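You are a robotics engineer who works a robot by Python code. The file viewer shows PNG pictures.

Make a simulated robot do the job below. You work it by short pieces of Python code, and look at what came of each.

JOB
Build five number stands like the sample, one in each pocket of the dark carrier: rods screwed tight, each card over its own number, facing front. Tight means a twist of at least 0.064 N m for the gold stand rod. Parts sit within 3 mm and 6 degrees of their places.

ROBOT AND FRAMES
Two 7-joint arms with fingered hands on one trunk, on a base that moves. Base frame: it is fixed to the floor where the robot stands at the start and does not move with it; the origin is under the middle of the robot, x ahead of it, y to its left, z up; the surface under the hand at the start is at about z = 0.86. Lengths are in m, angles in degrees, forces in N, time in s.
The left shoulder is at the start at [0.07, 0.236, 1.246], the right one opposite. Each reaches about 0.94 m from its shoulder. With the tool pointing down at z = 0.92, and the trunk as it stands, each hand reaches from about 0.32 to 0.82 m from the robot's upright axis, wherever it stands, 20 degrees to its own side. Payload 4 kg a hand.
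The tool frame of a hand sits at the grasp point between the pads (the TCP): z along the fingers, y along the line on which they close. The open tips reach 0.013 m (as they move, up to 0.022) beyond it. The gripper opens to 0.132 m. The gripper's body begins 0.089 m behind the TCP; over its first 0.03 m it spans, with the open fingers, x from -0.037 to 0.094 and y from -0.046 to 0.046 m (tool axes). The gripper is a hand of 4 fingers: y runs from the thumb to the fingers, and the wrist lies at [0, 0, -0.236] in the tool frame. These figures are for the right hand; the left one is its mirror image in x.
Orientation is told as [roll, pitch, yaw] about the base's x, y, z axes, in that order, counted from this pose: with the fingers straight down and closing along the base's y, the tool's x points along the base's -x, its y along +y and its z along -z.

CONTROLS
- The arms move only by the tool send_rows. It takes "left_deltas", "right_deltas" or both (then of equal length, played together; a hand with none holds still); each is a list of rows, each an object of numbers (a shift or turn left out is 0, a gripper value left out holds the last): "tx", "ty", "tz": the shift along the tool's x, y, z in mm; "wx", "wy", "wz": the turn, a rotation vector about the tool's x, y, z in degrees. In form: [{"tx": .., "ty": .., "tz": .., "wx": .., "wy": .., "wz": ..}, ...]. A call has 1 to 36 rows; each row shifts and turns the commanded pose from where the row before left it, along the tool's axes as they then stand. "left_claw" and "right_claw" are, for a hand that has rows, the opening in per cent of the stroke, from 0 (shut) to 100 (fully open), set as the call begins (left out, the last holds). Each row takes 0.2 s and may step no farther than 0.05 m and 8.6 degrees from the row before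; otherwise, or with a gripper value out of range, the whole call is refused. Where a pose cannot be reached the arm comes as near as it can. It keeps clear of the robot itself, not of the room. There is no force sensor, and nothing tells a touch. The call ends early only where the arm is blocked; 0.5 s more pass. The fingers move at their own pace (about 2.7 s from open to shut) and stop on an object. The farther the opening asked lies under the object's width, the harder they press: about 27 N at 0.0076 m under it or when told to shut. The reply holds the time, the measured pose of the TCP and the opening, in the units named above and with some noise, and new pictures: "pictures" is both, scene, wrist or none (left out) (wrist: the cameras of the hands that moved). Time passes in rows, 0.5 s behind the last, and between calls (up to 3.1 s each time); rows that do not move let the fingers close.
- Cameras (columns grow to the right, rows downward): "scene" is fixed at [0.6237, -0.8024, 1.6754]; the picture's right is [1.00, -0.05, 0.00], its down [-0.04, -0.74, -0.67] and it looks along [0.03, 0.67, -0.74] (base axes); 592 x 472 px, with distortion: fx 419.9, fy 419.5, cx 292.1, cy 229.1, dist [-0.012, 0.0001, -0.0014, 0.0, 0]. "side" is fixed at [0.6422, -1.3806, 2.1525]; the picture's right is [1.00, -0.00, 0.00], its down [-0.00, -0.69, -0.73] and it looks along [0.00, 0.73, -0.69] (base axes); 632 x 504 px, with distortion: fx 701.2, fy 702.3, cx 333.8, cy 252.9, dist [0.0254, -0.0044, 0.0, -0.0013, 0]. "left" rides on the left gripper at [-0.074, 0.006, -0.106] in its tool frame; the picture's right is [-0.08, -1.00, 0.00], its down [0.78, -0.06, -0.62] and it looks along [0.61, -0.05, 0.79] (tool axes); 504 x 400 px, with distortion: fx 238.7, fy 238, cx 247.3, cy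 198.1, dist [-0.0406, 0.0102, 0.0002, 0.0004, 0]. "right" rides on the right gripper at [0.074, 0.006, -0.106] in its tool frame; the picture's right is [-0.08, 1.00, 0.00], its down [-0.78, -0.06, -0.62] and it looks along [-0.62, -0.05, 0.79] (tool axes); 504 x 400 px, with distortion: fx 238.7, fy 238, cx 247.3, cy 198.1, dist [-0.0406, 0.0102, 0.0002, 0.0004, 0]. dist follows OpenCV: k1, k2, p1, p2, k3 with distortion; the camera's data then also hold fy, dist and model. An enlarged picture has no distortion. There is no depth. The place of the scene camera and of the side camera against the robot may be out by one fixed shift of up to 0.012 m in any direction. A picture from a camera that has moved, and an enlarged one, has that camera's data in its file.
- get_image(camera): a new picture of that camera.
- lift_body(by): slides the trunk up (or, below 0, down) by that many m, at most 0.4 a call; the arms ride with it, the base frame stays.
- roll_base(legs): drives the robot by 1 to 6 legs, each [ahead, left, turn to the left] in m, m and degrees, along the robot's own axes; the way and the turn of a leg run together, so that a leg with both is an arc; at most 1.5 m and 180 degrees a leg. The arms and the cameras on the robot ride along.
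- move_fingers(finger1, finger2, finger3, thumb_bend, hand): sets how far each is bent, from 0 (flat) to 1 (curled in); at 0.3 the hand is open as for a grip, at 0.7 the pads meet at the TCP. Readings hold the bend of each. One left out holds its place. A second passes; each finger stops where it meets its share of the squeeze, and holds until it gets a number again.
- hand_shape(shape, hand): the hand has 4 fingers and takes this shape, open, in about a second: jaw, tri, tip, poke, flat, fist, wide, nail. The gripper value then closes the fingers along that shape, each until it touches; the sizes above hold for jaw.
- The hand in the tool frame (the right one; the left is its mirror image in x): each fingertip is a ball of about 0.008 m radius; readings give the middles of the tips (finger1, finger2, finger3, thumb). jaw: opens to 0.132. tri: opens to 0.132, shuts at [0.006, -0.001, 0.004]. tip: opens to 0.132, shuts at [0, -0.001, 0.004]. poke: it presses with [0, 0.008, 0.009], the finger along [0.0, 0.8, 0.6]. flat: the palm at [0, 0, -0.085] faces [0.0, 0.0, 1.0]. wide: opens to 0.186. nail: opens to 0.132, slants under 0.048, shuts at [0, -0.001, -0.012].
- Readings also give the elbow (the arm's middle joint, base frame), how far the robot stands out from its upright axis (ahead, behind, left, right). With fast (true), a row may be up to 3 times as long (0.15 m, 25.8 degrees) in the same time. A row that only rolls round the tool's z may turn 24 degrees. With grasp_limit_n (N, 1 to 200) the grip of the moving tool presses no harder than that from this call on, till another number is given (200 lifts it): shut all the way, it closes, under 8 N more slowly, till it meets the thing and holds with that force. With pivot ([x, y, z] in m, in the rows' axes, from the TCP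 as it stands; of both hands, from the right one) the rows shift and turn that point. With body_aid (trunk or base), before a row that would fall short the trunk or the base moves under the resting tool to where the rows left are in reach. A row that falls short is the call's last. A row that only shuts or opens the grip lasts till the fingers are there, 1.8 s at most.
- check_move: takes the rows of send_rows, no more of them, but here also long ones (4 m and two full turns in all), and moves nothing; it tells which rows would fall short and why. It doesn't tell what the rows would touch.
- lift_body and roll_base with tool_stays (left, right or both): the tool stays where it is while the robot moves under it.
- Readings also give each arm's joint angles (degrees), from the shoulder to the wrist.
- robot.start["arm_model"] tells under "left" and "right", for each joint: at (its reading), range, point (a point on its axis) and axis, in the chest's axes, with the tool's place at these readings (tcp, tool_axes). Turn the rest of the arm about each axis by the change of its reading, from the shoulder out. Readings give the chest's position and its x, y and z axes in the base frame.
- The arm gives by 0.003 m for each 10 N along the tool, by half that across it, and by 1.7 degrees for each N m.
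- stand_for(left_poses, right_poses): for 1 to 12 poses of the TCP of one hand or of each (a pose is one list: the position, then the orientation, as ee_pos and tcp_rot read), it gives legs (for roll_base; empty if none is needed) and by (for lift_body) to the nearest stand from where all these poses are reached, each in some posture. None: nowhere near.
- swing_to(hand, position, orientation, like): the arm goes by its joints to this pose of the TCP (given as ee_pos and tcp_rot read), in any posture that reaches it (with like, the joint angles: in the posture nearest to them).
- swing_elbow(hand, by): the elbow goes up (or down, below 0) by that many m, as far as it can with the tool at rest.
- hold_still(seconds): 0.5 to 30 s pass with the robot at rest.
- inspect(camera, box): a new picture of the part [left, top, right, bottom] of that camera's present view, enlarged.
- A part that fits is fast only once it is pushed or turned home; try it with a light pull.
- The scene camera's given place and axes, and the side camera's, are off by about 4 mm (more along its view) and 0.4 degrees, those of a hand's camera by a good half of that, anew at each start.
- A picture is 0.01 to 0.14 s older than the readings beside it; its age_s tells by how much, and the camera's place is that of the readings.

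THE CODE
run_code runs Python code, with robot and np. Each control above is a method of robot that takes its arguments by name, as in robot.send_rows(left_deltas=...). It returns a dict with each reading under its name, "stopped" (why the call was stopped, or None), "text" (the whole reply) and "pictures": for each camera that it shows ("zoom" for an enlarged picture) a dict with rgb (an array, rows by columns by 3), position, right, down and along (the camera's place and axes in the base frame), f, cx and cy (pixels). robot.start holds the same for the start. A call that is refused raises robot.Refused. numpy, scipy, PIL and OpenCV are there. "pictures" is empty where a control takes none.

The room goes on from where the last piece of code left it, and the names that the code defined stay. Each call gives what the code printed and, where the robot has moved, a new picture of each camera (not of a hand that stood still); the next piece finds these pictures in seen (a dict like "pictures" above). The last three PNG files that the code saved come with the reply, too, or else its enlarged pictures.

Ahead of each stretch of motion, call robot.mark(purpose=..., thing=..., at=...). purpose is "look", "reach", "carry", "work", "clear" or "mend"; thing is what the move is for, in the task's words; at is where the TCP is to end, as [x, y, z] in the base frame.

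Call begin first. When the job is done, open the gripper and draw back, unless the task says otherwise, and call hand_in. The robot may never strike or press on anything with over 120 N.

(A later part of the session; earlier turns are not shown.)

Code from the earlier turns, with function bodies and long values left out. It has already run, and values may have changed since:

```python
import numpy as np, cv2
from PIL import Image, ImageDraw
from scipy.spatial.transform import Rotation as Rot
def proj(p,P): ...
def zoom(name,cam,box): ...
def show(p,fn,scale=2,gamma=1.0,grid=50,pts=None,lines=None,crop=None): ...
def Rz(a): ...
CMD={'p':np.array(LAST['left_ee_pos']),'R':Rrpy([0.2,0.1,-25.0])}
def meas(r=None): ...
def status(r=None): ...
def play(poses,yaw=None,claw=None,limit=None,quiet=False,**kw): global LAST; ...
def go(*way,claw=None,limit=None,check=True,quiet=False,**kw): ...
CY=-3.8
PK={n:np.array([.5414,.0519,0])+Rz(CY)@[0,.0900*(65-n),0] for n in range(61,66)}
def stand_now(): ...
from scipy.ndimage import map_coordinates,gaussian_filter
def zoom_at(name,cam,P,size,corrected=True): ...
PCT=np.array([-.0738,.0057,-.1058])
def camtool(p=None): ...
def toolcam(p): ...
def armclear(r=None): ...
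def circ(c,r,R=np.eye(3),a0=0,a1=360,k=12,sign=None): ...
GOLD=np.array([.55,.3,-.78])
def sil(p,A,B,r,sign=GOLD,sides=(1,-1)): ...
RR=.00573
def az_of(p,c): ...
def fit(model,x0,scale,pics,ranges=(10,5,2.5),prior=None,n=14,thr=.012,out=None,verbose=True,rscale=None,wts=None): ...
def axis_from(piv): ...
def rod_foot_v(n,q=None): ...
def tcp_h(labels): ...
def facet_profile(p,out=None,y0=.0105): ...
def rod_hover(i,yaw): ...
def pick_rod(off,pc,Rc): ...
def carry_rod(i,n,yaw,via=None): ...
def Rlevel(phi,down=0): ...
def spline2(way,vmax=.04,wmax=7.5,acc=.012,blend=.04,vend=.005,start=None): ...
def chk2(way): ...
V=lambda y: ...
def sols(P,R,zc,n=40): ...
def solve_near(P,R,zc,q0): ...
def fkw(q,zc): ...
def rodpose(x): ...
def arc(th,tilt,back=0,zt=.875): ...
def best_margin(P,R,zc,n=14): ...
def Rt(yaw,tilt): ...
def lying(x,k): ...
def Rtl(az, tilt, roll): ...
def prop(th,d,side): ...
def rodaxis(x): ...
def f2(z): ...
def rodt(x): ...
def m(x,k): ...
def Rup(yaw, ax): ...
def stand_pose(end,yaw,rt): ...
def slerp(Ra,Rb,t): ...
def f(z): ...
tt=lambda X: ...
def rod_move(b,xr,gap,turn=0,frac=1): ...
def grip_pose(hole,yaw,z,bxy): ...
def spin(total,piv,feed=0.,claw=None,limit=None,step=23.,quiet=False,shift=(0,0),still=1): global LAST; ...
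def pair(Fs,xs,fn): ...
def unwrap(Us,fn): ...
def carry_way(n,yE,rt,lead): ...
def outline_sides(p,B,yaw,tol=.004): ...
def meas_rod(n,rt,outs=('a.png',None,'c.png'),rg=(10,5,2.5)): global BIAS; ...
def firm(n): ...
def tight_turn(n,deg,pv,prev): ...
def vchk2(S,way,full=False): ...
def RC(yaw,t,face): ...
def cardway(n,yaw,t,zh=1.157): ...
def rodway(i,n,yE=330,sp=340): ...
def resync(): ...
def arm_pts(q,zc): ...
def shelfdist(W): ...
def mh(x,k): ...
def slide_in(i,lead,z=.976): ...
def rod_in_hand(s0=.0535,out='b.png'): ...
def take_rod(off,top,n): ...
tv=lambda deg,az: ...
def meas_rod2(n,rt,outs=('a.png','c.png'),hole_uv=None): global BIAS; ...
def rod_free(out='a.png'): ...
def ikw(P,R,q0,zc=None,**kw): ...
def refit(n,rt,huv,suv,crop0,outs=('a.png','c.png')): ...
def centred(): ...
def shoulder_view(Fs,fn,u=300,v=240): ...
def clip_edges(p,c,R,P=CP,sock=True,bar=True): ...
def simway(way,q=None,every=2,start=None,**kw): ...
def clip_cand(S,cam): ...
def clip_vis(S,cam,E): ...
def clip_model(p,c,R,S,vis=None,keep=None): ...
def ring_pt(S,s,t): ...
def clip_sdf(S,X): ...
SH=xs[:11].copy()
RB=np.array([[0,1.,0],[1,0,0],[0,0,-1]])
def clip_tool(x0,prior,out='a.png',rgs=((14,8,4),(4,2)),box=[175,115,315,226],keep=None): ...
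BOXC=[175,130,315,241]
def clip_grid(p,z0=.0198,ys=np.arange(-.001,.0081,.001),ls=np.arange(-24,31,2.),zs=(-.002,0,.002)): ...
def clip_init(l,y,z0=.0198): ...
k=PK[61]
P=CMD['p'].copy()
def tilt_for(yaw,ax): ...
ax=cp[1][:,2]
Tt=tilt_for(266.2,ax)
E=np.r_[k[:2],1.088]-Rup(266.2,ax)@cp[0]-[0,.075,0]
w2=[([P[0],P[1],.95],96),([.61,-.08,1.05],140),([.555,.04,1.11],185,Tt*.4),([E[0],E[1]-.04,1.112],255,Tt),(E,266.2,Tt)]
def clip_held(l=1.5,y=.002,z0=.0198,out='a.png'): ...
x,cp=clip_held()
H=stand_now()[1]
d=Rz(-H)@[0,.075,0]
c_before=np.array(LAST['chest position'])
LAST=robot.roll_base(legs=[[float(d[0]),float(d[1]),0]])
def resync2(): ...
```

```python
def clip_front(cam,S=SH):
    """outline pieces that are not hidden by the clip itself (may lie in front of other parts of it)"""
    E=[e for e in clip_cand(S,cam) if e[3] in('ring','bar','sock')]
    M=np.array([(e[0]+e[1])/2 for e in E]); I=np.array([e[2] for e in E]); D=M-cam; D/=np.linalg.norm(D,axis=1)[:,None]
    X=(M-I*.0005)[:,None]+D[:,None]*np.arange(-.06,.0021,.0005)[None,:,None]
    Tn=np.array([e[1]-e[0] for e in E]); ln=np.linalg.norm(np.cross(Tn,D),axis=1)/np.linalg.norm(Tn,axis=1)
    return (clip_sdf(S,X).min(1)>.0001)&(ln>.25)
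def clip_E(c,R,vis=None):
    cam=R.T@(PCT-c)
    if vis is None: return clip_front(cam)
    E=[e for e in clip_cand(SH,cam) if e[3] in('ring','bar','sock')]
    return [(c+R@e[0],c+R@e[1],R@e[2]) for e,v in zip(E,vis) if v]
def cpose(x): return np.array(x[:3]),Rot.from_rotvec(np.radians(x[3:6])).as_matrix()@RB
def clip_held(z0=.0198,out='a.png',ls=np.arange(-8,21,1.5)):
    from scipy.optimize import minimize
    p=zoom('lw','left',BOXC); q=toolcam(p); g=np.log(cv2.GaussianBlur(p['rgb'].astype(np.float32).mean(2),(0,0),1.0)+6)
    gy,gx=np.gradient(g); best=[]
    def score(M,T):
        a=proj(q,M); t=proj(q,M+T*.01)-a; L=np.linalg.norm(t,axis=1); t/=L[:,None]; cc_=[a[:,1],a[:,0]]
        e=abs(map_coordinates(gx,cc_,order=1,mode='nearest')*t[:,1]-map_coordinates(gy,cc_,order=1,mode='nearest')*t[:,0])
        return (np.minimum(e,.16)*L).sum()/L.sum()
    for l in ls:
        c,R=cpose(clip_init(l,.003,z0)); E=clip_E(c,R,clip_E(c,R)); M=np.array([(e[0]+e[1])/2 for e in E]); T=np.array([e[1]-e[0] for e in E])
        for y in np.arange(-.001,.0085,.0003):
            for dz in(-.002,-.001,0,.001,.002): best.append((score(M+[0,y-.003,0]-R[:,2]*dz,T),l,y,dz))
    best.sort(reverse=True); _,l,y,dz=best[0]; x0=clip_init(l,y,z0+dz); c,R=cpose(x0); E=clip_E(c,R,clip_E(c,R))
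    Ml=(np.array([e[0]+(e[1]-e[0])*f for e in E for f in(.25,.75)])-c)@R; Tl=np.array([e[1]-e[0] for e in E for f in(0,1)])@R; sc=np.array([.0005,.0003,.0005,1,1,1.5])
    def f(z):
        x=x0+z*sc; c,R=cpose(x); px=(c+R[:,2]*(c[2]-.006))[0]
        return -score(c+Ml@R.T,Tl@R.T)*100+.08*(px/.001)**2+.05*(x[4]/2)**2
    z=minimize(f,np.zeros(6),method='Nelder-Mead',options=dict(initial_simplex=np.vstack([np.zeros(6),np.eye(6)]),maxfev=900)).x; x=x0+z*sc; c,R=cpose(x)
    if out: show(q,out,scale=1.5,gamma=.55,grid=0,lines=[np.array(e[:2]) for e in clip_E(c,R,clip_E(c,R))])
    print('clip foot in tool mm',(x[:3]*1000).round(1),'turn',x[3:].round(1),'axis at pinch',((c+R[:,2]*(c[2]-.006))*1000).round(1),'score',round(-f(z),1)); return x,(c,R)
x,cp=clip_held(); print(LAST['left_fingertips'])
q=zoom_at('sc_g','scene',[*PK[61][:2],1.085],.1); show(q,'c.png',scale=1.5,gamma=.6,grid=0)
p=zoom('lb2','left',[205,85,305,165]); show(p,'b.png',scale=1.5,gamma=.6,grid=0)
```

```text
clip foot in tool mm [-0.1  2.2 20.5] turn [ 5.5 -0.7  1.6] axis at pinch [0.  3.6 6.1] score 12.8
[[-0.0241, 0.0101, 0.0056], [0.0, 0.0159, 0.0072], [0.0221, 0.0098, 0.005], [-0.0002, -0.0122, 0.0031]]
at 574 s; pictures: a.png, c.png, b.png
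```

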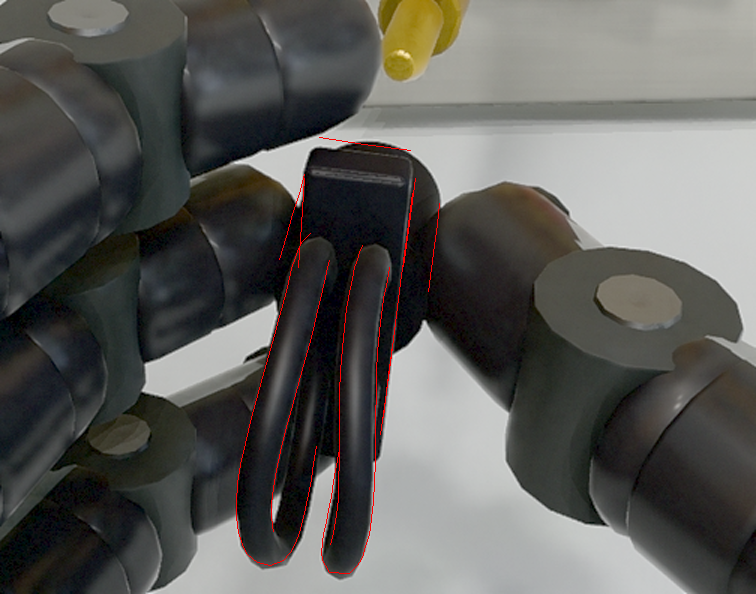

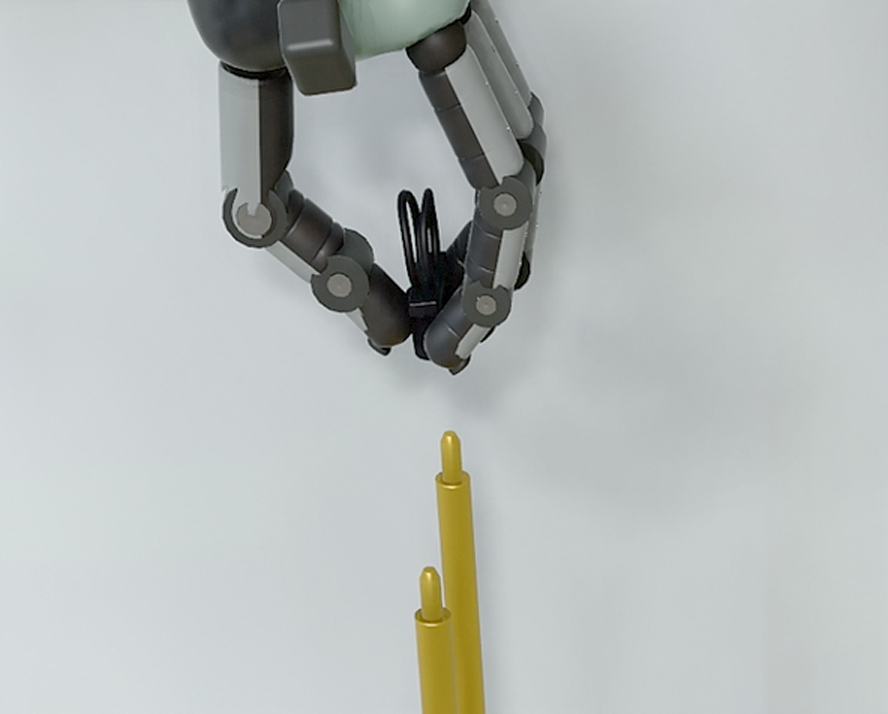

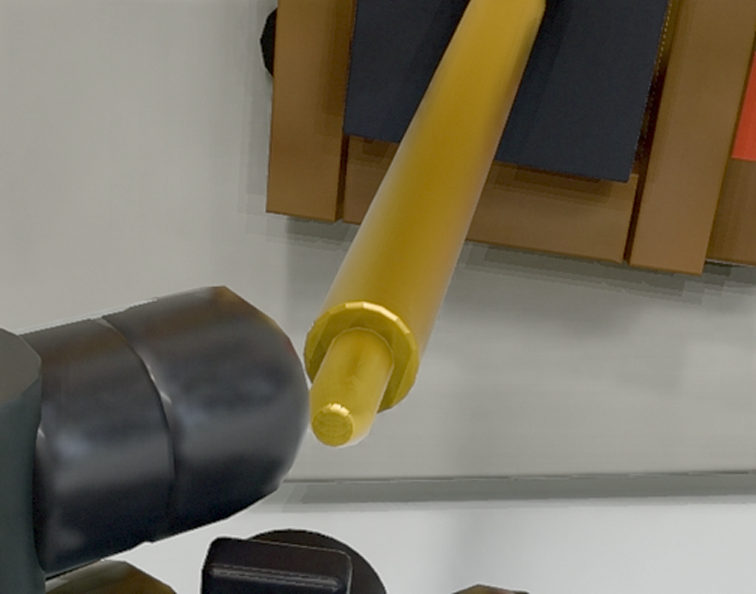

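```python
def peg_fit(n,out='b.png',full=True):
    pl=robot.get_image(camera='left')['pictures']['left']; S0=np.r_[PK[n][:2]+[.0005,-.0005],1.0435]; u,v=proj(pl,S0-[0,0,.02])[0]
    p=zoom('lb2','left',[u-50,v-40,u+50,v+39.4]); pc,Rc=camtool(p); im=p['rgb'].astype(float); g=np.clip(((im[...,0]+im[...,1])/2-im[...,2])/(im.sum(2)/3+15),0,.9)
    def E_(o):
        up=np.array([0,0,1.]); Ra=Rz(az_of(p,o))
        return sil(p,o-up*.04,o-up*.002,RR)+sil(p,o+up*.0085,o+up*.0115,.0034)+circ(o+up*.0162,.0021,Ra,130,230,3,GOLD)+circ(o,RR,Ra,95,120,1,GOLD)+circ(o,RR,Ra,-120,-95,1,GOLD)
    E=E_(S0); M=np.array([e[0]+(e[1]-e[0])*f for e in E for f in(.2,.5,.8)]); I=np.array([e[2] for e in E for f in range(3)]); best=[]
    for dx in np.arange(-.005,.0051,.0005):
        for dy in np.arange(-.005,.0051,.0005):
            a=proj(p,M+[dx,dy,0]+I*.0006); b=proj(p,M+[dx,dy,0]-I*.0006)
            best.append(((map_coordinates(g,[a[:,1],a[:,0]],order=1,mode='nearest')-map_coordinates(g,[b[:,1],b[:,0]],order=1,mode='nearest')).sum(),dx,dy))
    _,dx,dy=max(best)
    o=fit(lambda x,k:(p,E_(np.array(x))),S0+[dx,dy,0],[.001]*3,[p],ranges=(6,3,2),n=8,prior=[.01,.01,.0006],out=out,verbose=False)
    ot=Rc.T@(o-pc); print('shoulder',o,'in tool mm',(ot*1000).round(1)); return ot,Rc.T@[0,0,1.]
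def clip_move(cp,peg,gap,frac=1.):
    """commanded pose with the clip upright, square to the carrier, its foot gap over the rod's shoulder"""
    R=CMD['R']; c=CMD['p']+R@cp[0]; o=CMD['p']+R@peg[0]; Rc=R@cp[1]; up=R@peg[1]
    yw=np.degrees(np.arctan2(Rc[1,0],Rc[0,0])); want=CY+180*round((yw-CY)/180)
    w=np.cross(Rc[:,2],up); dR=Rot.from_rotvec(up*np.radians(want-yw)*frac).as_matrix()@Rot.from_rotvec(w*frac).as_matrix()
    return o+up*gap+dR@(CMD['p']-c),dR@R
def rel(cp,peg):
    R=CMD['R']; d=R@(cp[0]-peg[0]); Rc=R@cp[1]; yw=np.degrees(np.arctan2(Rc[1,0],Rc[0,0])); a=Rc[:,2]-R@peg[1]
    print('foot from shoulder mm',(d*1000).round(1),'lean x,y',np.degrees(a[:2]).round(1),'yaw',round((yw-CY+90)%180-90,1))
peg=peg_fit(61); rel(cp,peg)
```

```text
shoulder [0.5664 0.4108 1.0434] in tool mm [-4.3 -3.7 61.6]
foot from shoulder mm [-1.5  3.7 41.5] lean x,y [-4.9  0.1] yaw -1.5
at 574 s; pictures: b.png
```

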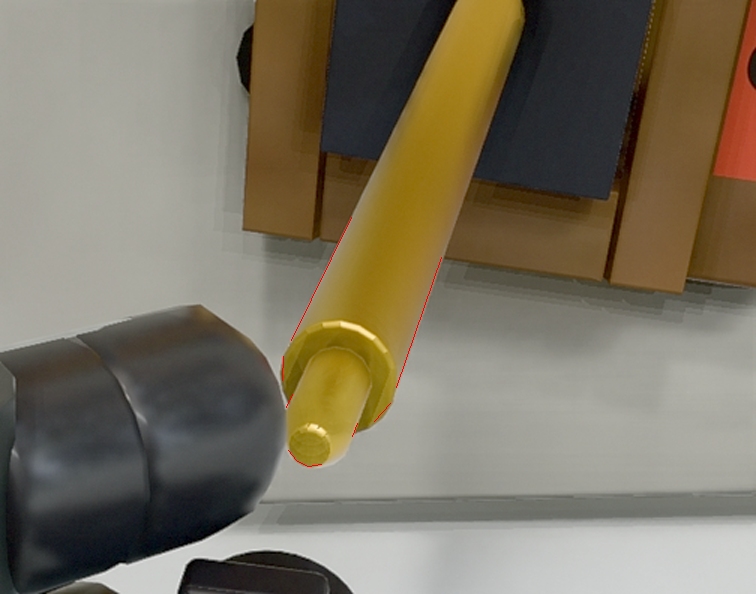

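```python
x[5]*=.5; cp=cpose(x)
Pa,Ra=clip_move(cp,peg,.0205); P_,R_=CMD['p'].copy(),CMD['R']
play([(P_+(Pa-P_)*t,slerp(R_,Ra,t)) for t in(.25,.6,.88,1)]); print(LAST['left_fingertips'])
x,cp=clip_held(); x[5]*=.5; cp=cpose(x)
q=zoom_at('sc_g','scene',[*PK[61][:2],1.065],.1); show(q,'c.png',scale=4,gamma=.5,grid=0,crop=(220,150,380,330))
p=zoom('lb2','left',[195,110,295,190]); show(p,'b.png',scale=1.5,gamma=.6,grid=0)
```

```text
t 575.6 pos [0.5616 0.407  1.0877] rot [5.7, 1.0, -93.2] err mm [-0.6 -3.9  3.6] deg [ 0.32 -0.16 -0.24] gap 0.0087 
  q [65.6, 120.1, -93.2, 63.0, -67.2, 23.8, 60.0] elbow [0.3369, 0.1913, 1.4597] chest z 1.4013 stopped None
[[-0.0228, 0.0103, 0.0041], [0.0001, 0.0155, 0.0061], [0.0227, 0.0106, 0.0047], [-0.0002, -0.0122, 0.0031]]
clip foot in tool mm [-0.2  2.1 20.7] turn [ 5.5 -1.5  0.7] axis at pinch [0.2 3.5 6.1] score 13.0
at 576 s; pictures: scene, right, left, side, a.png, c.png, b.png
```

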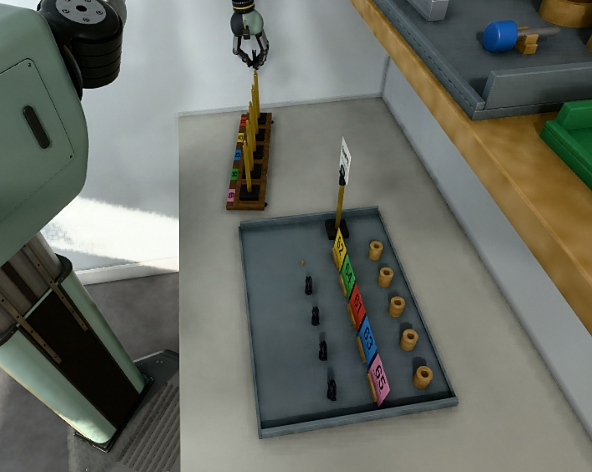

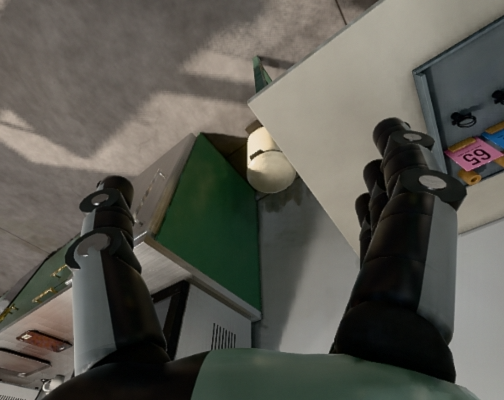

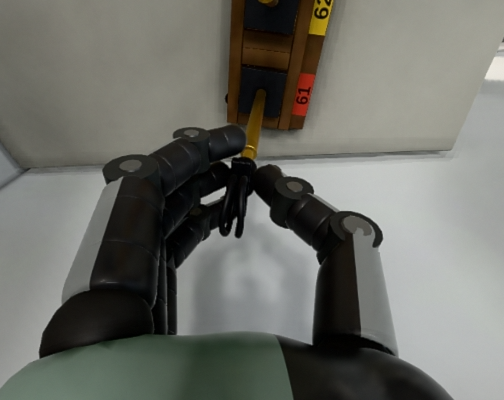

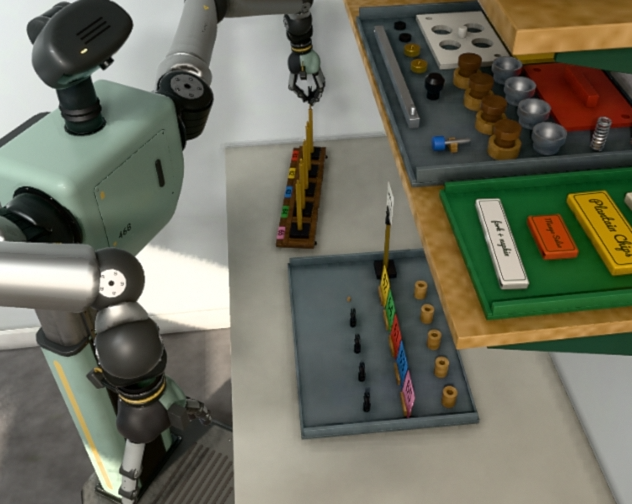

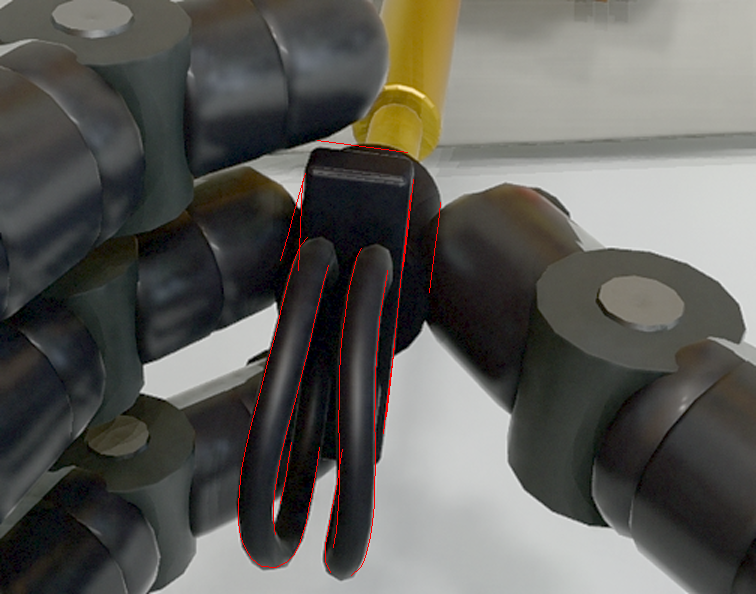

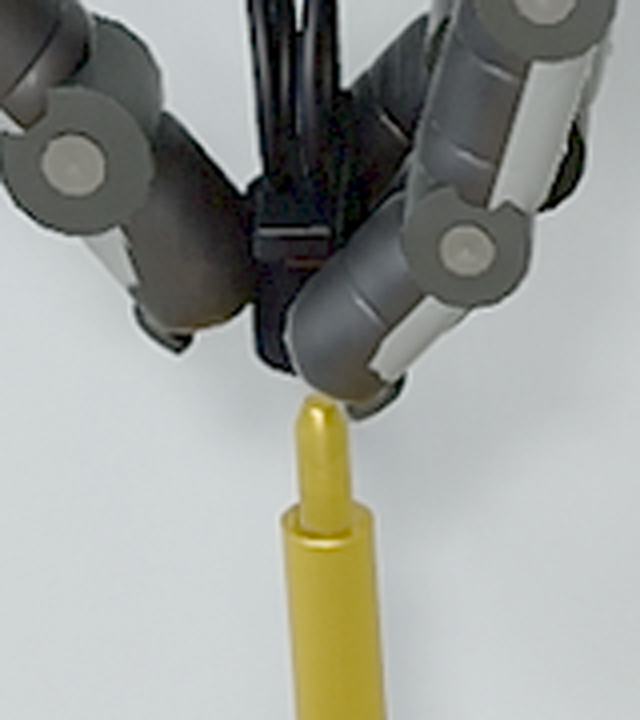

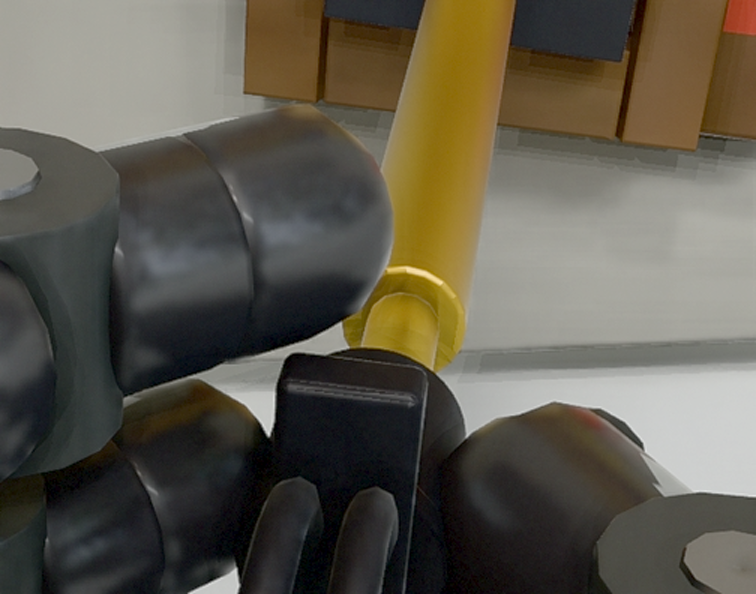

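```python
def peg_fit(n,out='b.png',tip=False):
    from scipy.optimize import minimize
    pl=robot.get_image(camera='left')['pictures']['left']; S0=np.r_[PK[n][:2]+[.0005,-.0005],1.0435]; u,v=proj(pl,S0-[0,0,.015])[0]
    p=zoom('lb2','left',[u-42,v-33,u+42,v+33.7]); im=p['rgb'].astype(np.float32); g=np.clip(((im[...,0]+im[...,1])/2-im[...,2])/(im.sum(2)/3+15),0,.9)
    poses=[camtool() for _ in range(3)]+[camtool(p)]; pc=np.mean([a[0] for a in poses],0); Rc=Rot.from_matrix([a[1] for a in poses]).mean().as_matrix(); q=toolcam(p)
    up=Rc.T@[0,0,1.]; o0=Rc.T@(S0-pc); g=cv2.GaussianBlur(g,(0,0),1); L=np.log(cv2.GaussianBlur(im.mean(2),(0,0),1.2)+10)
    def E_(o):
        v=PCT-o; v-=up*(v@up); v/=np.linalg.norm(v); Ra=np.c_[v,np.cross(up,v),up]
        A=[]
        for s in np.arange(.002,.05,.008): A+=sil(q,o-up*(s+.008),o-up*s,RR)
        A+=circ(o,RR,Ra,92,140,4,GOLD)+circ(o,RR,Ra,-140,-92,4,GOLD)
        if tip: A+=sil(q,o+up*.0085,o+up*.0115,.0034)+circ(o+up*.0162,.0021,Ra,130,230,4,GOLD)
        return A,circ(o-up*.0004,RR,Ra,-75,75,10,GOLD)
    A,B=E_(o0); pts=lambda E:(np.array([e[0]+(e[1]-e[0])*f for e in E for f in(.2,.5,.8)]),np.array([e[2] for e in E for f in range(3)])); MA,IA=pts(A); MB,IB=pts(B)
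    def sm(I,P): uv=proj(q,P); return map_coordinates(I,[uv[:,1],uv[:,0]],order=1,mode='nearest')
    def score(d,w=.0003): return (sm(g,MA+d+IA*w)-sm(g,MA+d-IA*w)).sum()+2*np.minimum(abs(sm(L,MB+d+IB*w)-sm(L,MB+d-IB*w)),.3).sum()
    ex=np.cross([0,1,0],up); ey=np.cross(up,ex); D=lambda a:ex*a[0]*.001+ey*a[1]*.001
    _,a0,a1=max((score(D((a,b)),.0004),a,b) for a in np.arange(-7,7.1,.4) for b in np.arange(-5,5.1,.4))
    a=minimize(lambda a:-score(D(a),.0002),[a0,a1],method='Nelder-Mead',options=dict(initial_simplex=np.array([[0,0],[.3,0],[0,.3]])+[a0,a1])).x; o=o0+D(a)
    A,B=E_(o)
    if out: show(q,out,scale=1.5,gamma=.6,grid=0,lines=[np.array(e[:2]) for e in A+B])
    print('shoulder',pc+Rc@o,'in tool mm',(o*1000).round(1)); return o,up
peg=peg_fit(61); rel(cp,peg)
```

```text
shoulder [0.5651 0.4109 1.0435] in tool mm [ 4.3 -1.  43.8]
foot from shoulder mm [ 0.5 -4.8 23.2] lean x,y [-0.2  0.6] yaw 0.4
at 576 s; pictures: b.png
```

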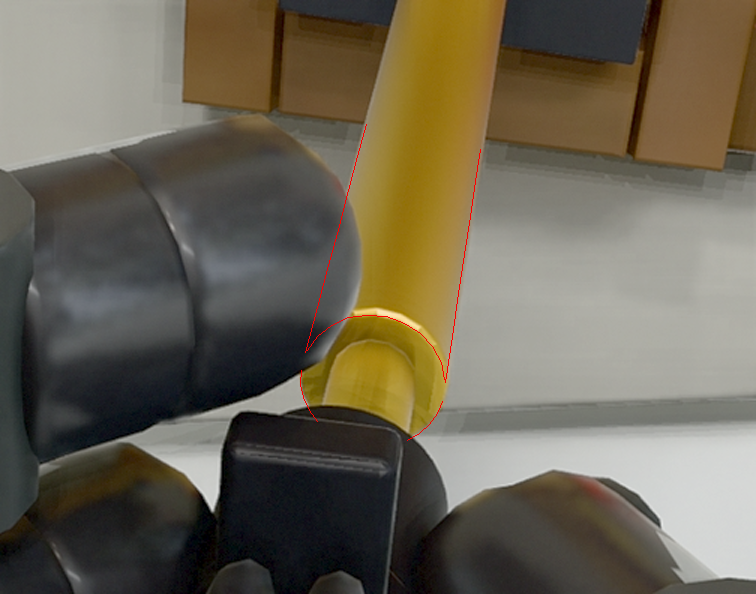

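```python
def scene_rel(n,cp,peg,out='c.png',cam='scene'):
    """foot-to-shoulder offset from the hand camera's ray and the fixed camera's picture together"""
    R=CMD['R']; d0=R@(cp[0]-peg[0]); Rc=R@cp[1]; S0=np.r_[PK[n][:2],1.0435]
    q=zoom_at('sc_g' if cam=='scene' else 'side_g',cam,S0+[0,0,.03],.1); up=np.array([0,0,1.])
    def er(x):
        o=S0+[x[0],0,x[1]]; Ra=Rz(az_of(q,o))
        return sil(q,o-up*.04,o-up*.003,RR)+circ(o,RR,Ra,92,130,2,GOLD)+circ(o,RR,Ra,-130,-92,2,GOLD)+(sil(q,o+up*.004,o+up*.009,.0034) if d0[2]>.012 else [])
    xr_=fit(lambda x,k:(q,er(x)),[0,0],[.001]*2,[q],ranges=(8,4,2),n=8,verbose=False); o=S0+[xr_[0],0,xr_[1]]
    c1=o+d0; vis=clip_model(q,c1,Rc,SH,keep=lambda e:e[3]=='ring' and e[0][2]>.040)
    xc=fit(lambda x,k:(q,clip_model(q,c1+[x[0],0,x[1]],Rc,SH,vis)),[0,0],[.001]*2,[q],ranges=(6,4,2),n=3,verbose=False)
    v=c1-q['position']; v/=np.linalg.norm(v); h=R@(peg[0]-PCT); h/=-h[2]; e2=np.cross(v,[1,0,0]); e2/=np.linalg.norm(e2)
    t=-(xc[1]*e2[2])/(h@e2); d=d0-h*t   # the peg slides along the hand camera's ray
    print('scene: clip off by',(xc*1000).round(1),'-> peg lower by',round(t*1000,1),'foot from shoulder',(d*1000).round(1))
    u,w=proj(q,S0+[0,0,.03])[0].astype(int)
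    if out: show(q,out,scale=4,gamma=.5,grid=0,crop=(u-80,w-115,u+80,w+85),lines=[np.array(e[:2]) for e in er(xr_)+clip_model(q,c1+[xc[0],0,xc[1]],Rc,SH,vis)])
    return d
d=scene_rel(61,cp,peg)
```

```text
scene: clip off by [0.1 1.1] -> peg lower by 1.5 foot from shoulder [ 0.4 -5.6 24.8]
at 576 s; pictures: c.png
```

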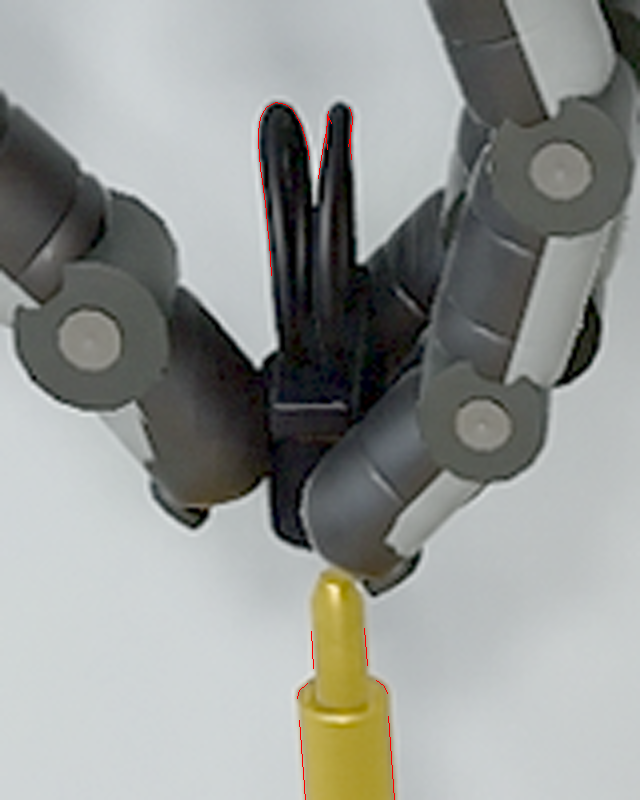

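```python
P_,R_=CMD['p'].copy(),CMD['R']
play([(P_+np.array(d_)/1000,R_) for d_ in((-.3,3.5,-2.5),(-.4,5,-5.2))])
x,cp=clip_held(); x[5]*=.5; cp=cpose(x); peg=peg_fit(61); rel(cp,peg); d=scene_rel(61,cp,peg)
```

```text
t 576.5 pos [0.5607 0.413  1.0828] rot [5.6, 1.0, -93.1] err mm [-1.1 -2.9  3.9] deg [ 0.33 -0.06 -0.13] gap 0.0083 
  q [65.6, 118.9, -94.5, 60.8, -66.6, 24.9, 59.1] elbow [0.3449, 0.1924, 1.4566] chest z 1.4014 stopped None
clip foot in tool mm [ 0.2  1.9 20.5] turn [ 5.3 -0.2  0.8] axis at pinch [0.2 3.2 6.1] score 12.9
shoulder [0.5655 0.4114 1.0435] in tool mm [-1.5  1.4 38.4]
foot from shoulder mm [-1.1  1.6 17.8] lean x,y [-0.4 -0.6] yaw 0.4
scene: clip off by [-0.1  1.4] -> peg lower by 1.9 foot from shoulder [-1.3  0.6 19.7]
at 576 s; pictures: scene, left, side, a.png, b.png, c.png
```

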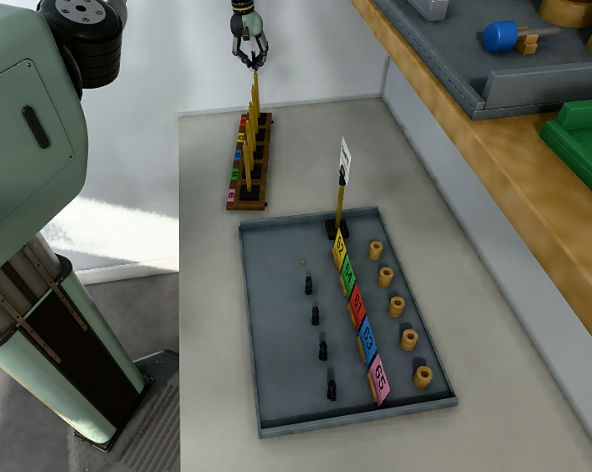

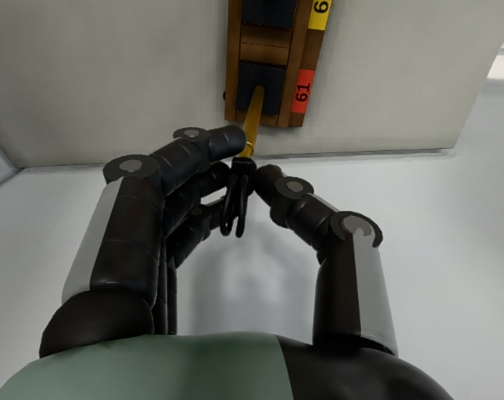

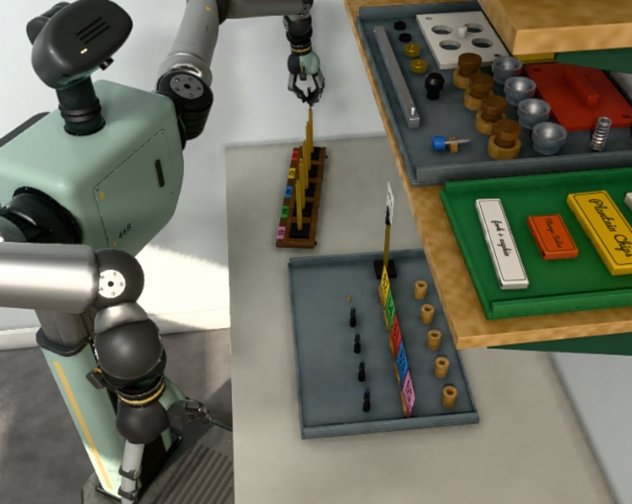

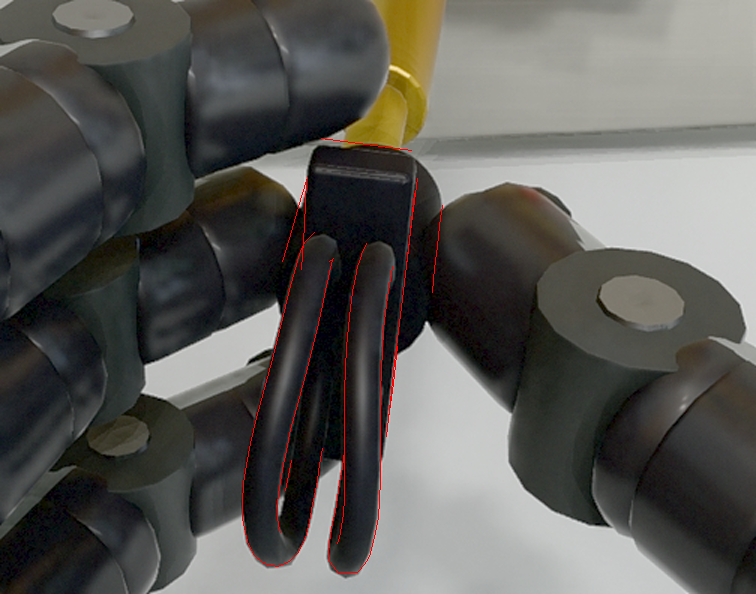

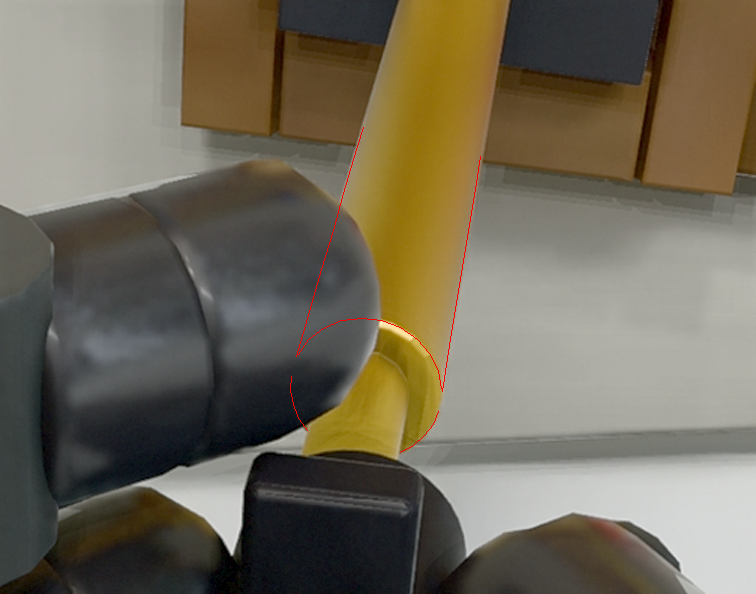

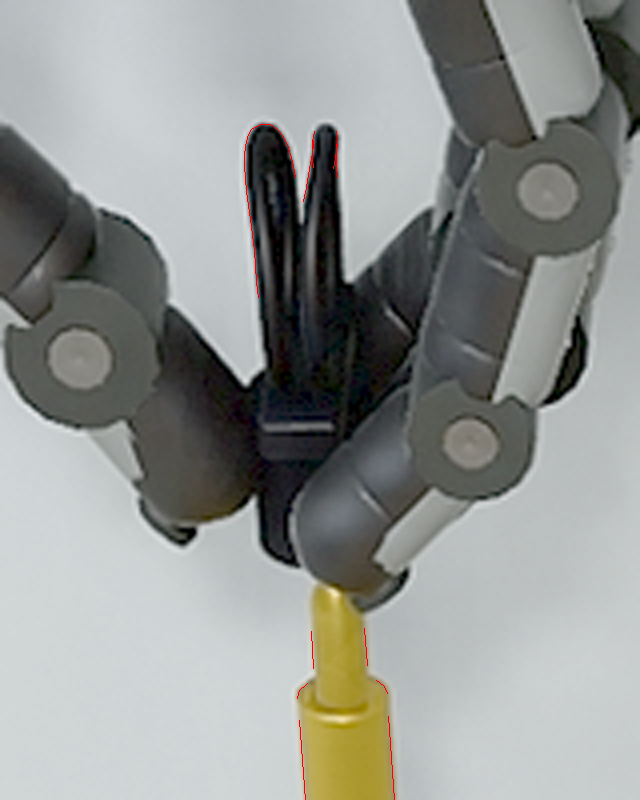

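```python
robot.mark(purpose='work',thing='black card clip',at=[float(PK[61][0]),float(PK[61][1]),1.063])
P_,R_=CMD['p'].copy(),CMD['R']
play([(P_+np.array([1.2,-.6,dz])/1000,R_) for dz in(-1,-3.5,-6.5,-10,-13.5,-17,-19.7)]); print(LAST['left_fingertips'])
x,cp=clip_held()
def clip_look(n,out='c.png',cam='scene'):
    S0=np.r_[PK[n][:2],1.0435]; q=zoom_at('sc_g' if cam=='scene' else 'side_g',cam,S0+[0,0,.03],.1); u,w=proj(q,S0+[0,0,.02])[0].astype(int); show(q,out,scale=4,gamma=.5,grid=0,crop=(u-80,w-100,u+80,w+80))
clip_look(61); p=zoom('lb2','left',[195,110,295,190]); show(p,'b.png',scale=1.5,gamma=.6,grid=0)
```

```text
t 578.5 pos [0.5632 0.4112 1.0615] rot [5.6, 1.0, -93.1] err mm [ 0.2 -4.1  2.3] deg [ 0.33 -0.06 -0.13] gap 0.0077 
  q [68.0, 117.9, -98.4, 60.7, -64.1, 24.4, 60.2] elbow [0.3499, 0.1922, 1.4484] chest z 1.4014 stopped None
[[-0.0233, 0.0103, 0.005], [0.0001, 0.0155, 0.0061], [0.0229, 0.0117, 0.0052], [-0.0001, -0.0134, 0.004]]
clip foot in tool mm [ 0.5  1.5 19.9] turn [ 4.2 -0.8  0.1] axis at pinch [0.7 2.5 6. ] score 11.9
at 579 s; pictures: scene, left, side, a.png, c.png, b.png
```

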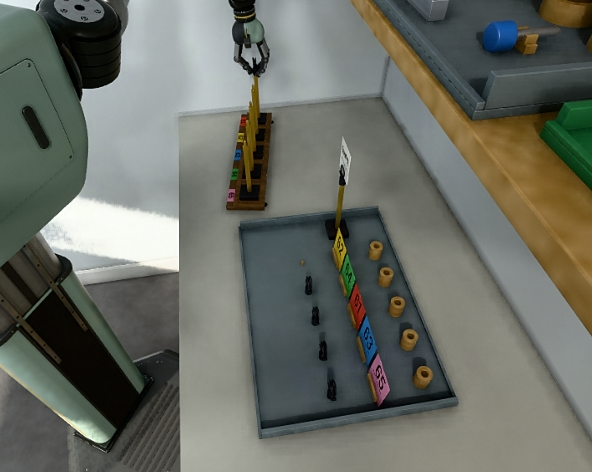

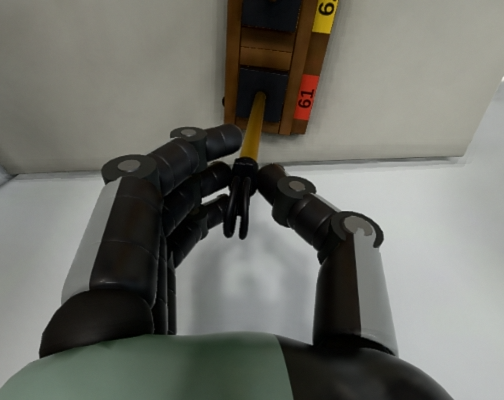

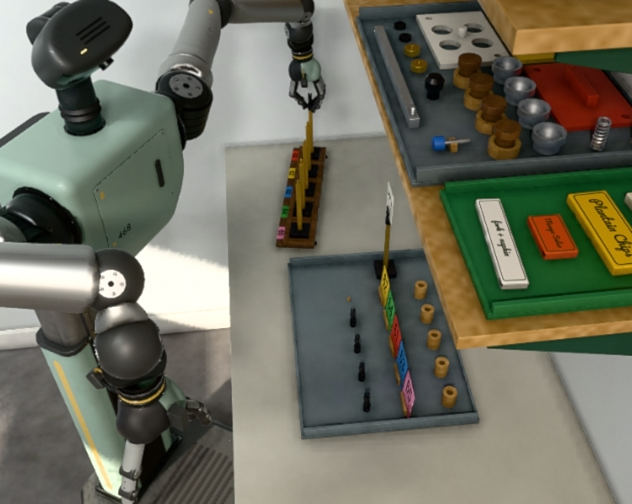

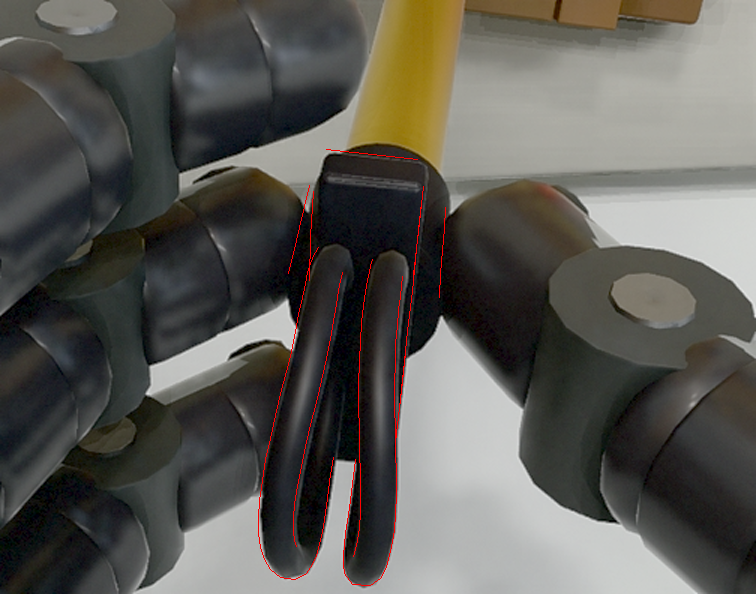

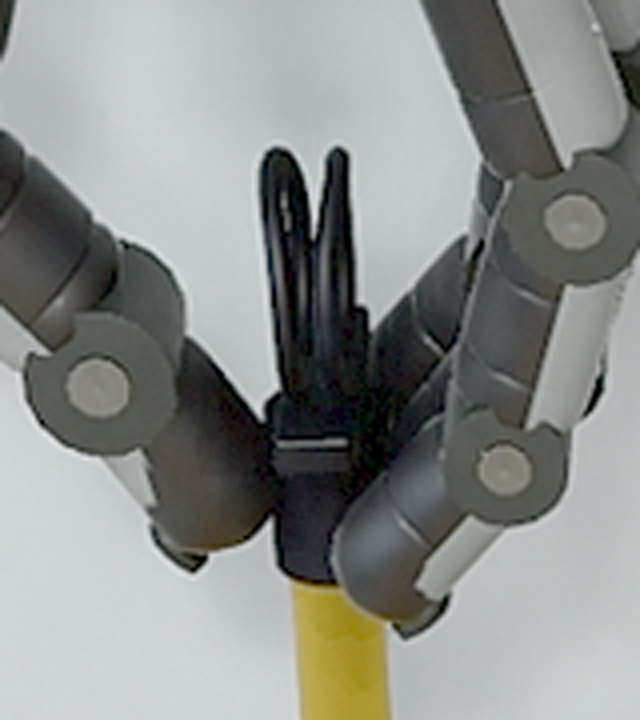

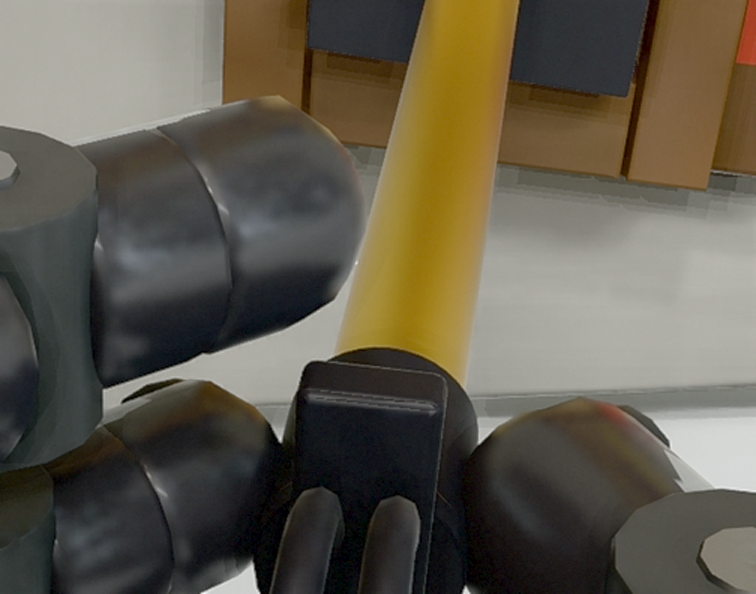

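```python
def clip_height(n,out=None,cam='scene',dz0=0):
    """height of the clip's foot and of the base, from the fixed camera"""
    S0=np.r_[PK[n][:2],1.0435]; q=zoom_at('sc_g' if cam=='scene' else 'side_g',cam,S0+[0,0,.03],.1); up=np.array([0,0,1.]); Rc=Rz(CY)
    xr_=fit(lambda x,k:(q,sil(q,S0+[x[0],0,-.04],S0+[x[0],0,-.012],RR)),[0],[.001],[q],ranges=(8,4,2),n=12,verbose=False); c1=S0+[xr_[0],0,dz0]
    vis=clip_model(q,c1,Rc,SH,keep=lambda e:e[3]=='ring' and e[0][2]>.040)
    xc=fit(lambda x,k:(q,clip_model(q,c1+[x[0],0,x[1]],Rc,SH,vis)),[0,0],[.001]*2,[q],ranges=(8,4,2),n=3,verbose=False)
    print('clip',n,'rod x',(xr_*1000).round(1),'ring top dx',round(xc[0]*1000,1),'dz',round((xc[1]+dz0)*1000,2))
    u,w=proj(q,S0+[0,0,.02])[0].astype(int)
    if out: show(q,out,scale=4,gamma=.5,grid=0,crop=(u-80,w-100,u+80,w+80),lines=[np.array(e[:2]) for e in clip_model(q,c1+[xc[0],0,xc[1]],Rc,SH,vis)])
    return xc[1]+dz0
def base_view(n): 
    q=zoom_at('sc_b','scene',[*PK[n][:2],.9],.1); u,w=proj(q,[*PK[n][:2],.89])[0].astype(int); return q['rgb'][w-60:w+60,u-70:u+70]
clip_height(61); B0=base_view(61)
P_,R_=CMD['p'].copy(),CMD['R']
play([(P_+np.array([0,0,dz])/1000,R_) for dz in(-2,-4)]); print(LAST['left_fingertips']); clip_height(61,'c.png'); x,cp=clip_held(z0=.019)
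```

```text
clip 61 rod x [-0.1] ring top dx -0.3 dz -1.61
t 579.4 pos [0.5626 0.4107 1.0582] rot [5.6, 1.0, -93.1] err mm [-0.4 -4.6  3. ] deg [ 0.33 -0.06 -0.13] gap 0.0077 
  q [68.4, 117.5, -99.2, 60.2, -63.6, 24.5, 60.3] elbow [0.3514, 0.1927, 1.4478] chest z 1.399 stopped None
[[-0.0233, 0.0103, 0.005], [0.0001, 0.0155, 0.0061], [0.0229, 0.0117, 0.0052], [-0.0001, -0.0134, 0.004]]
clip 61 rod x [-0.] ring top dx 0.5 dz -1.61
clip foot in tool mm [-0.2  0.8 17.7] turn [ 5.8 -1.6  0.5] axis at pinch [0.2 2.  6.1] score 13.2
at 579 s; pictures: scene, left, side, c.png, a.png
```

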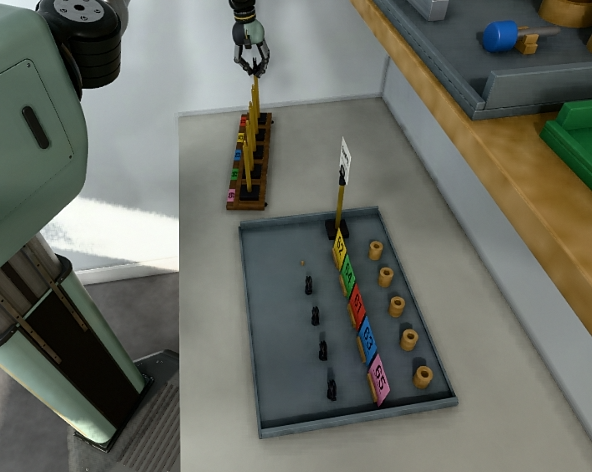

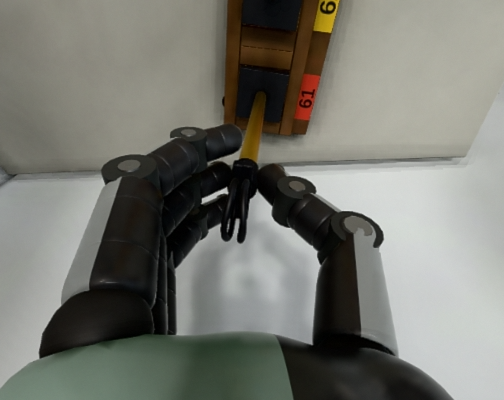

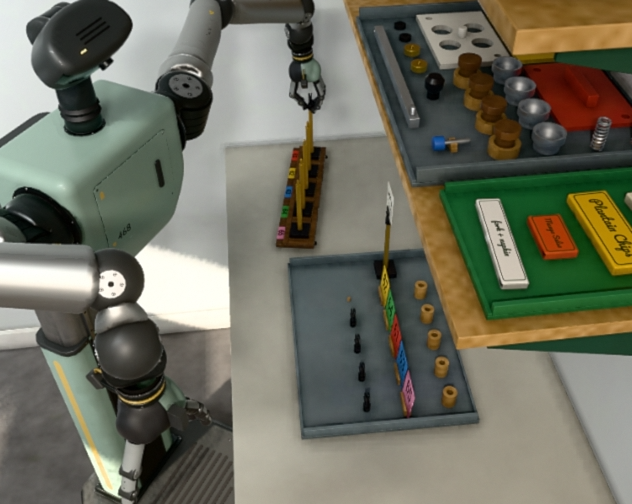

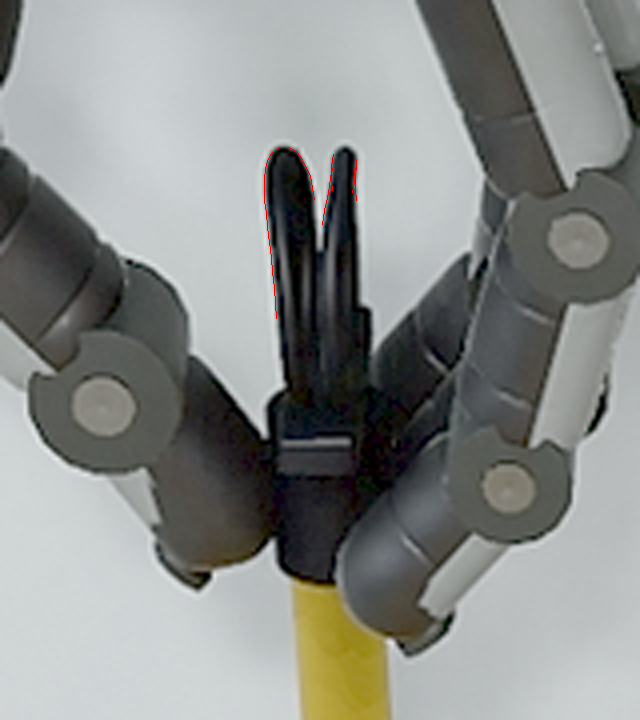

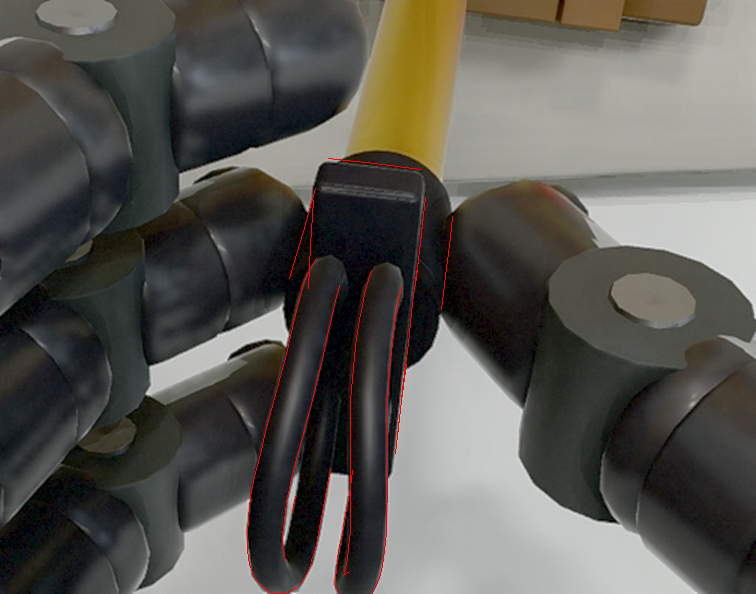

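```python
P_,R_=CMD['p'].copy(),CMD['R']
play([(P_+np.array([0,0,dz])/1000,R_) for dz in(2.5,5)]); clip_height(61,'c.png',dz0=-.0005); x,cp=clip_held(z0=.019); B1=base_view(61)
Image.fromarray(cv2.resize((255*(np.hstack([B0,B1])/255.)**.6).astype(np.uint8),None,fx=4,fy=4,interpolation=cv2.INTER_CUBIC)).save('b.png')
```

```text
t 580.1 pos [0.5632 0.4115 1.0611] rot [5.6, 1.0, -93.1] err mm [ 0.2 -3.8  0.9] deg [ 0.33 -0.06 -0.13] gap 0.0077 
  q [67.8, 117.9, -98.3, 60.5, -64.1, 24.6, 60.1] elbow [0.3448, 0.1942, 1.4469] chest z 1.3989 stopped None
clip 61 rod x [-0.] ring top dx -0.4 dz 0.57
clip foot in tool mm [-0.1  1.5 17.5] turn [ 4.4 -0.8 -0.2] axis at pinch [0.1 2.4 6. ] score 12.2
at 580 s; pictures: scene, left, side, c.png, a.png, b.png
```

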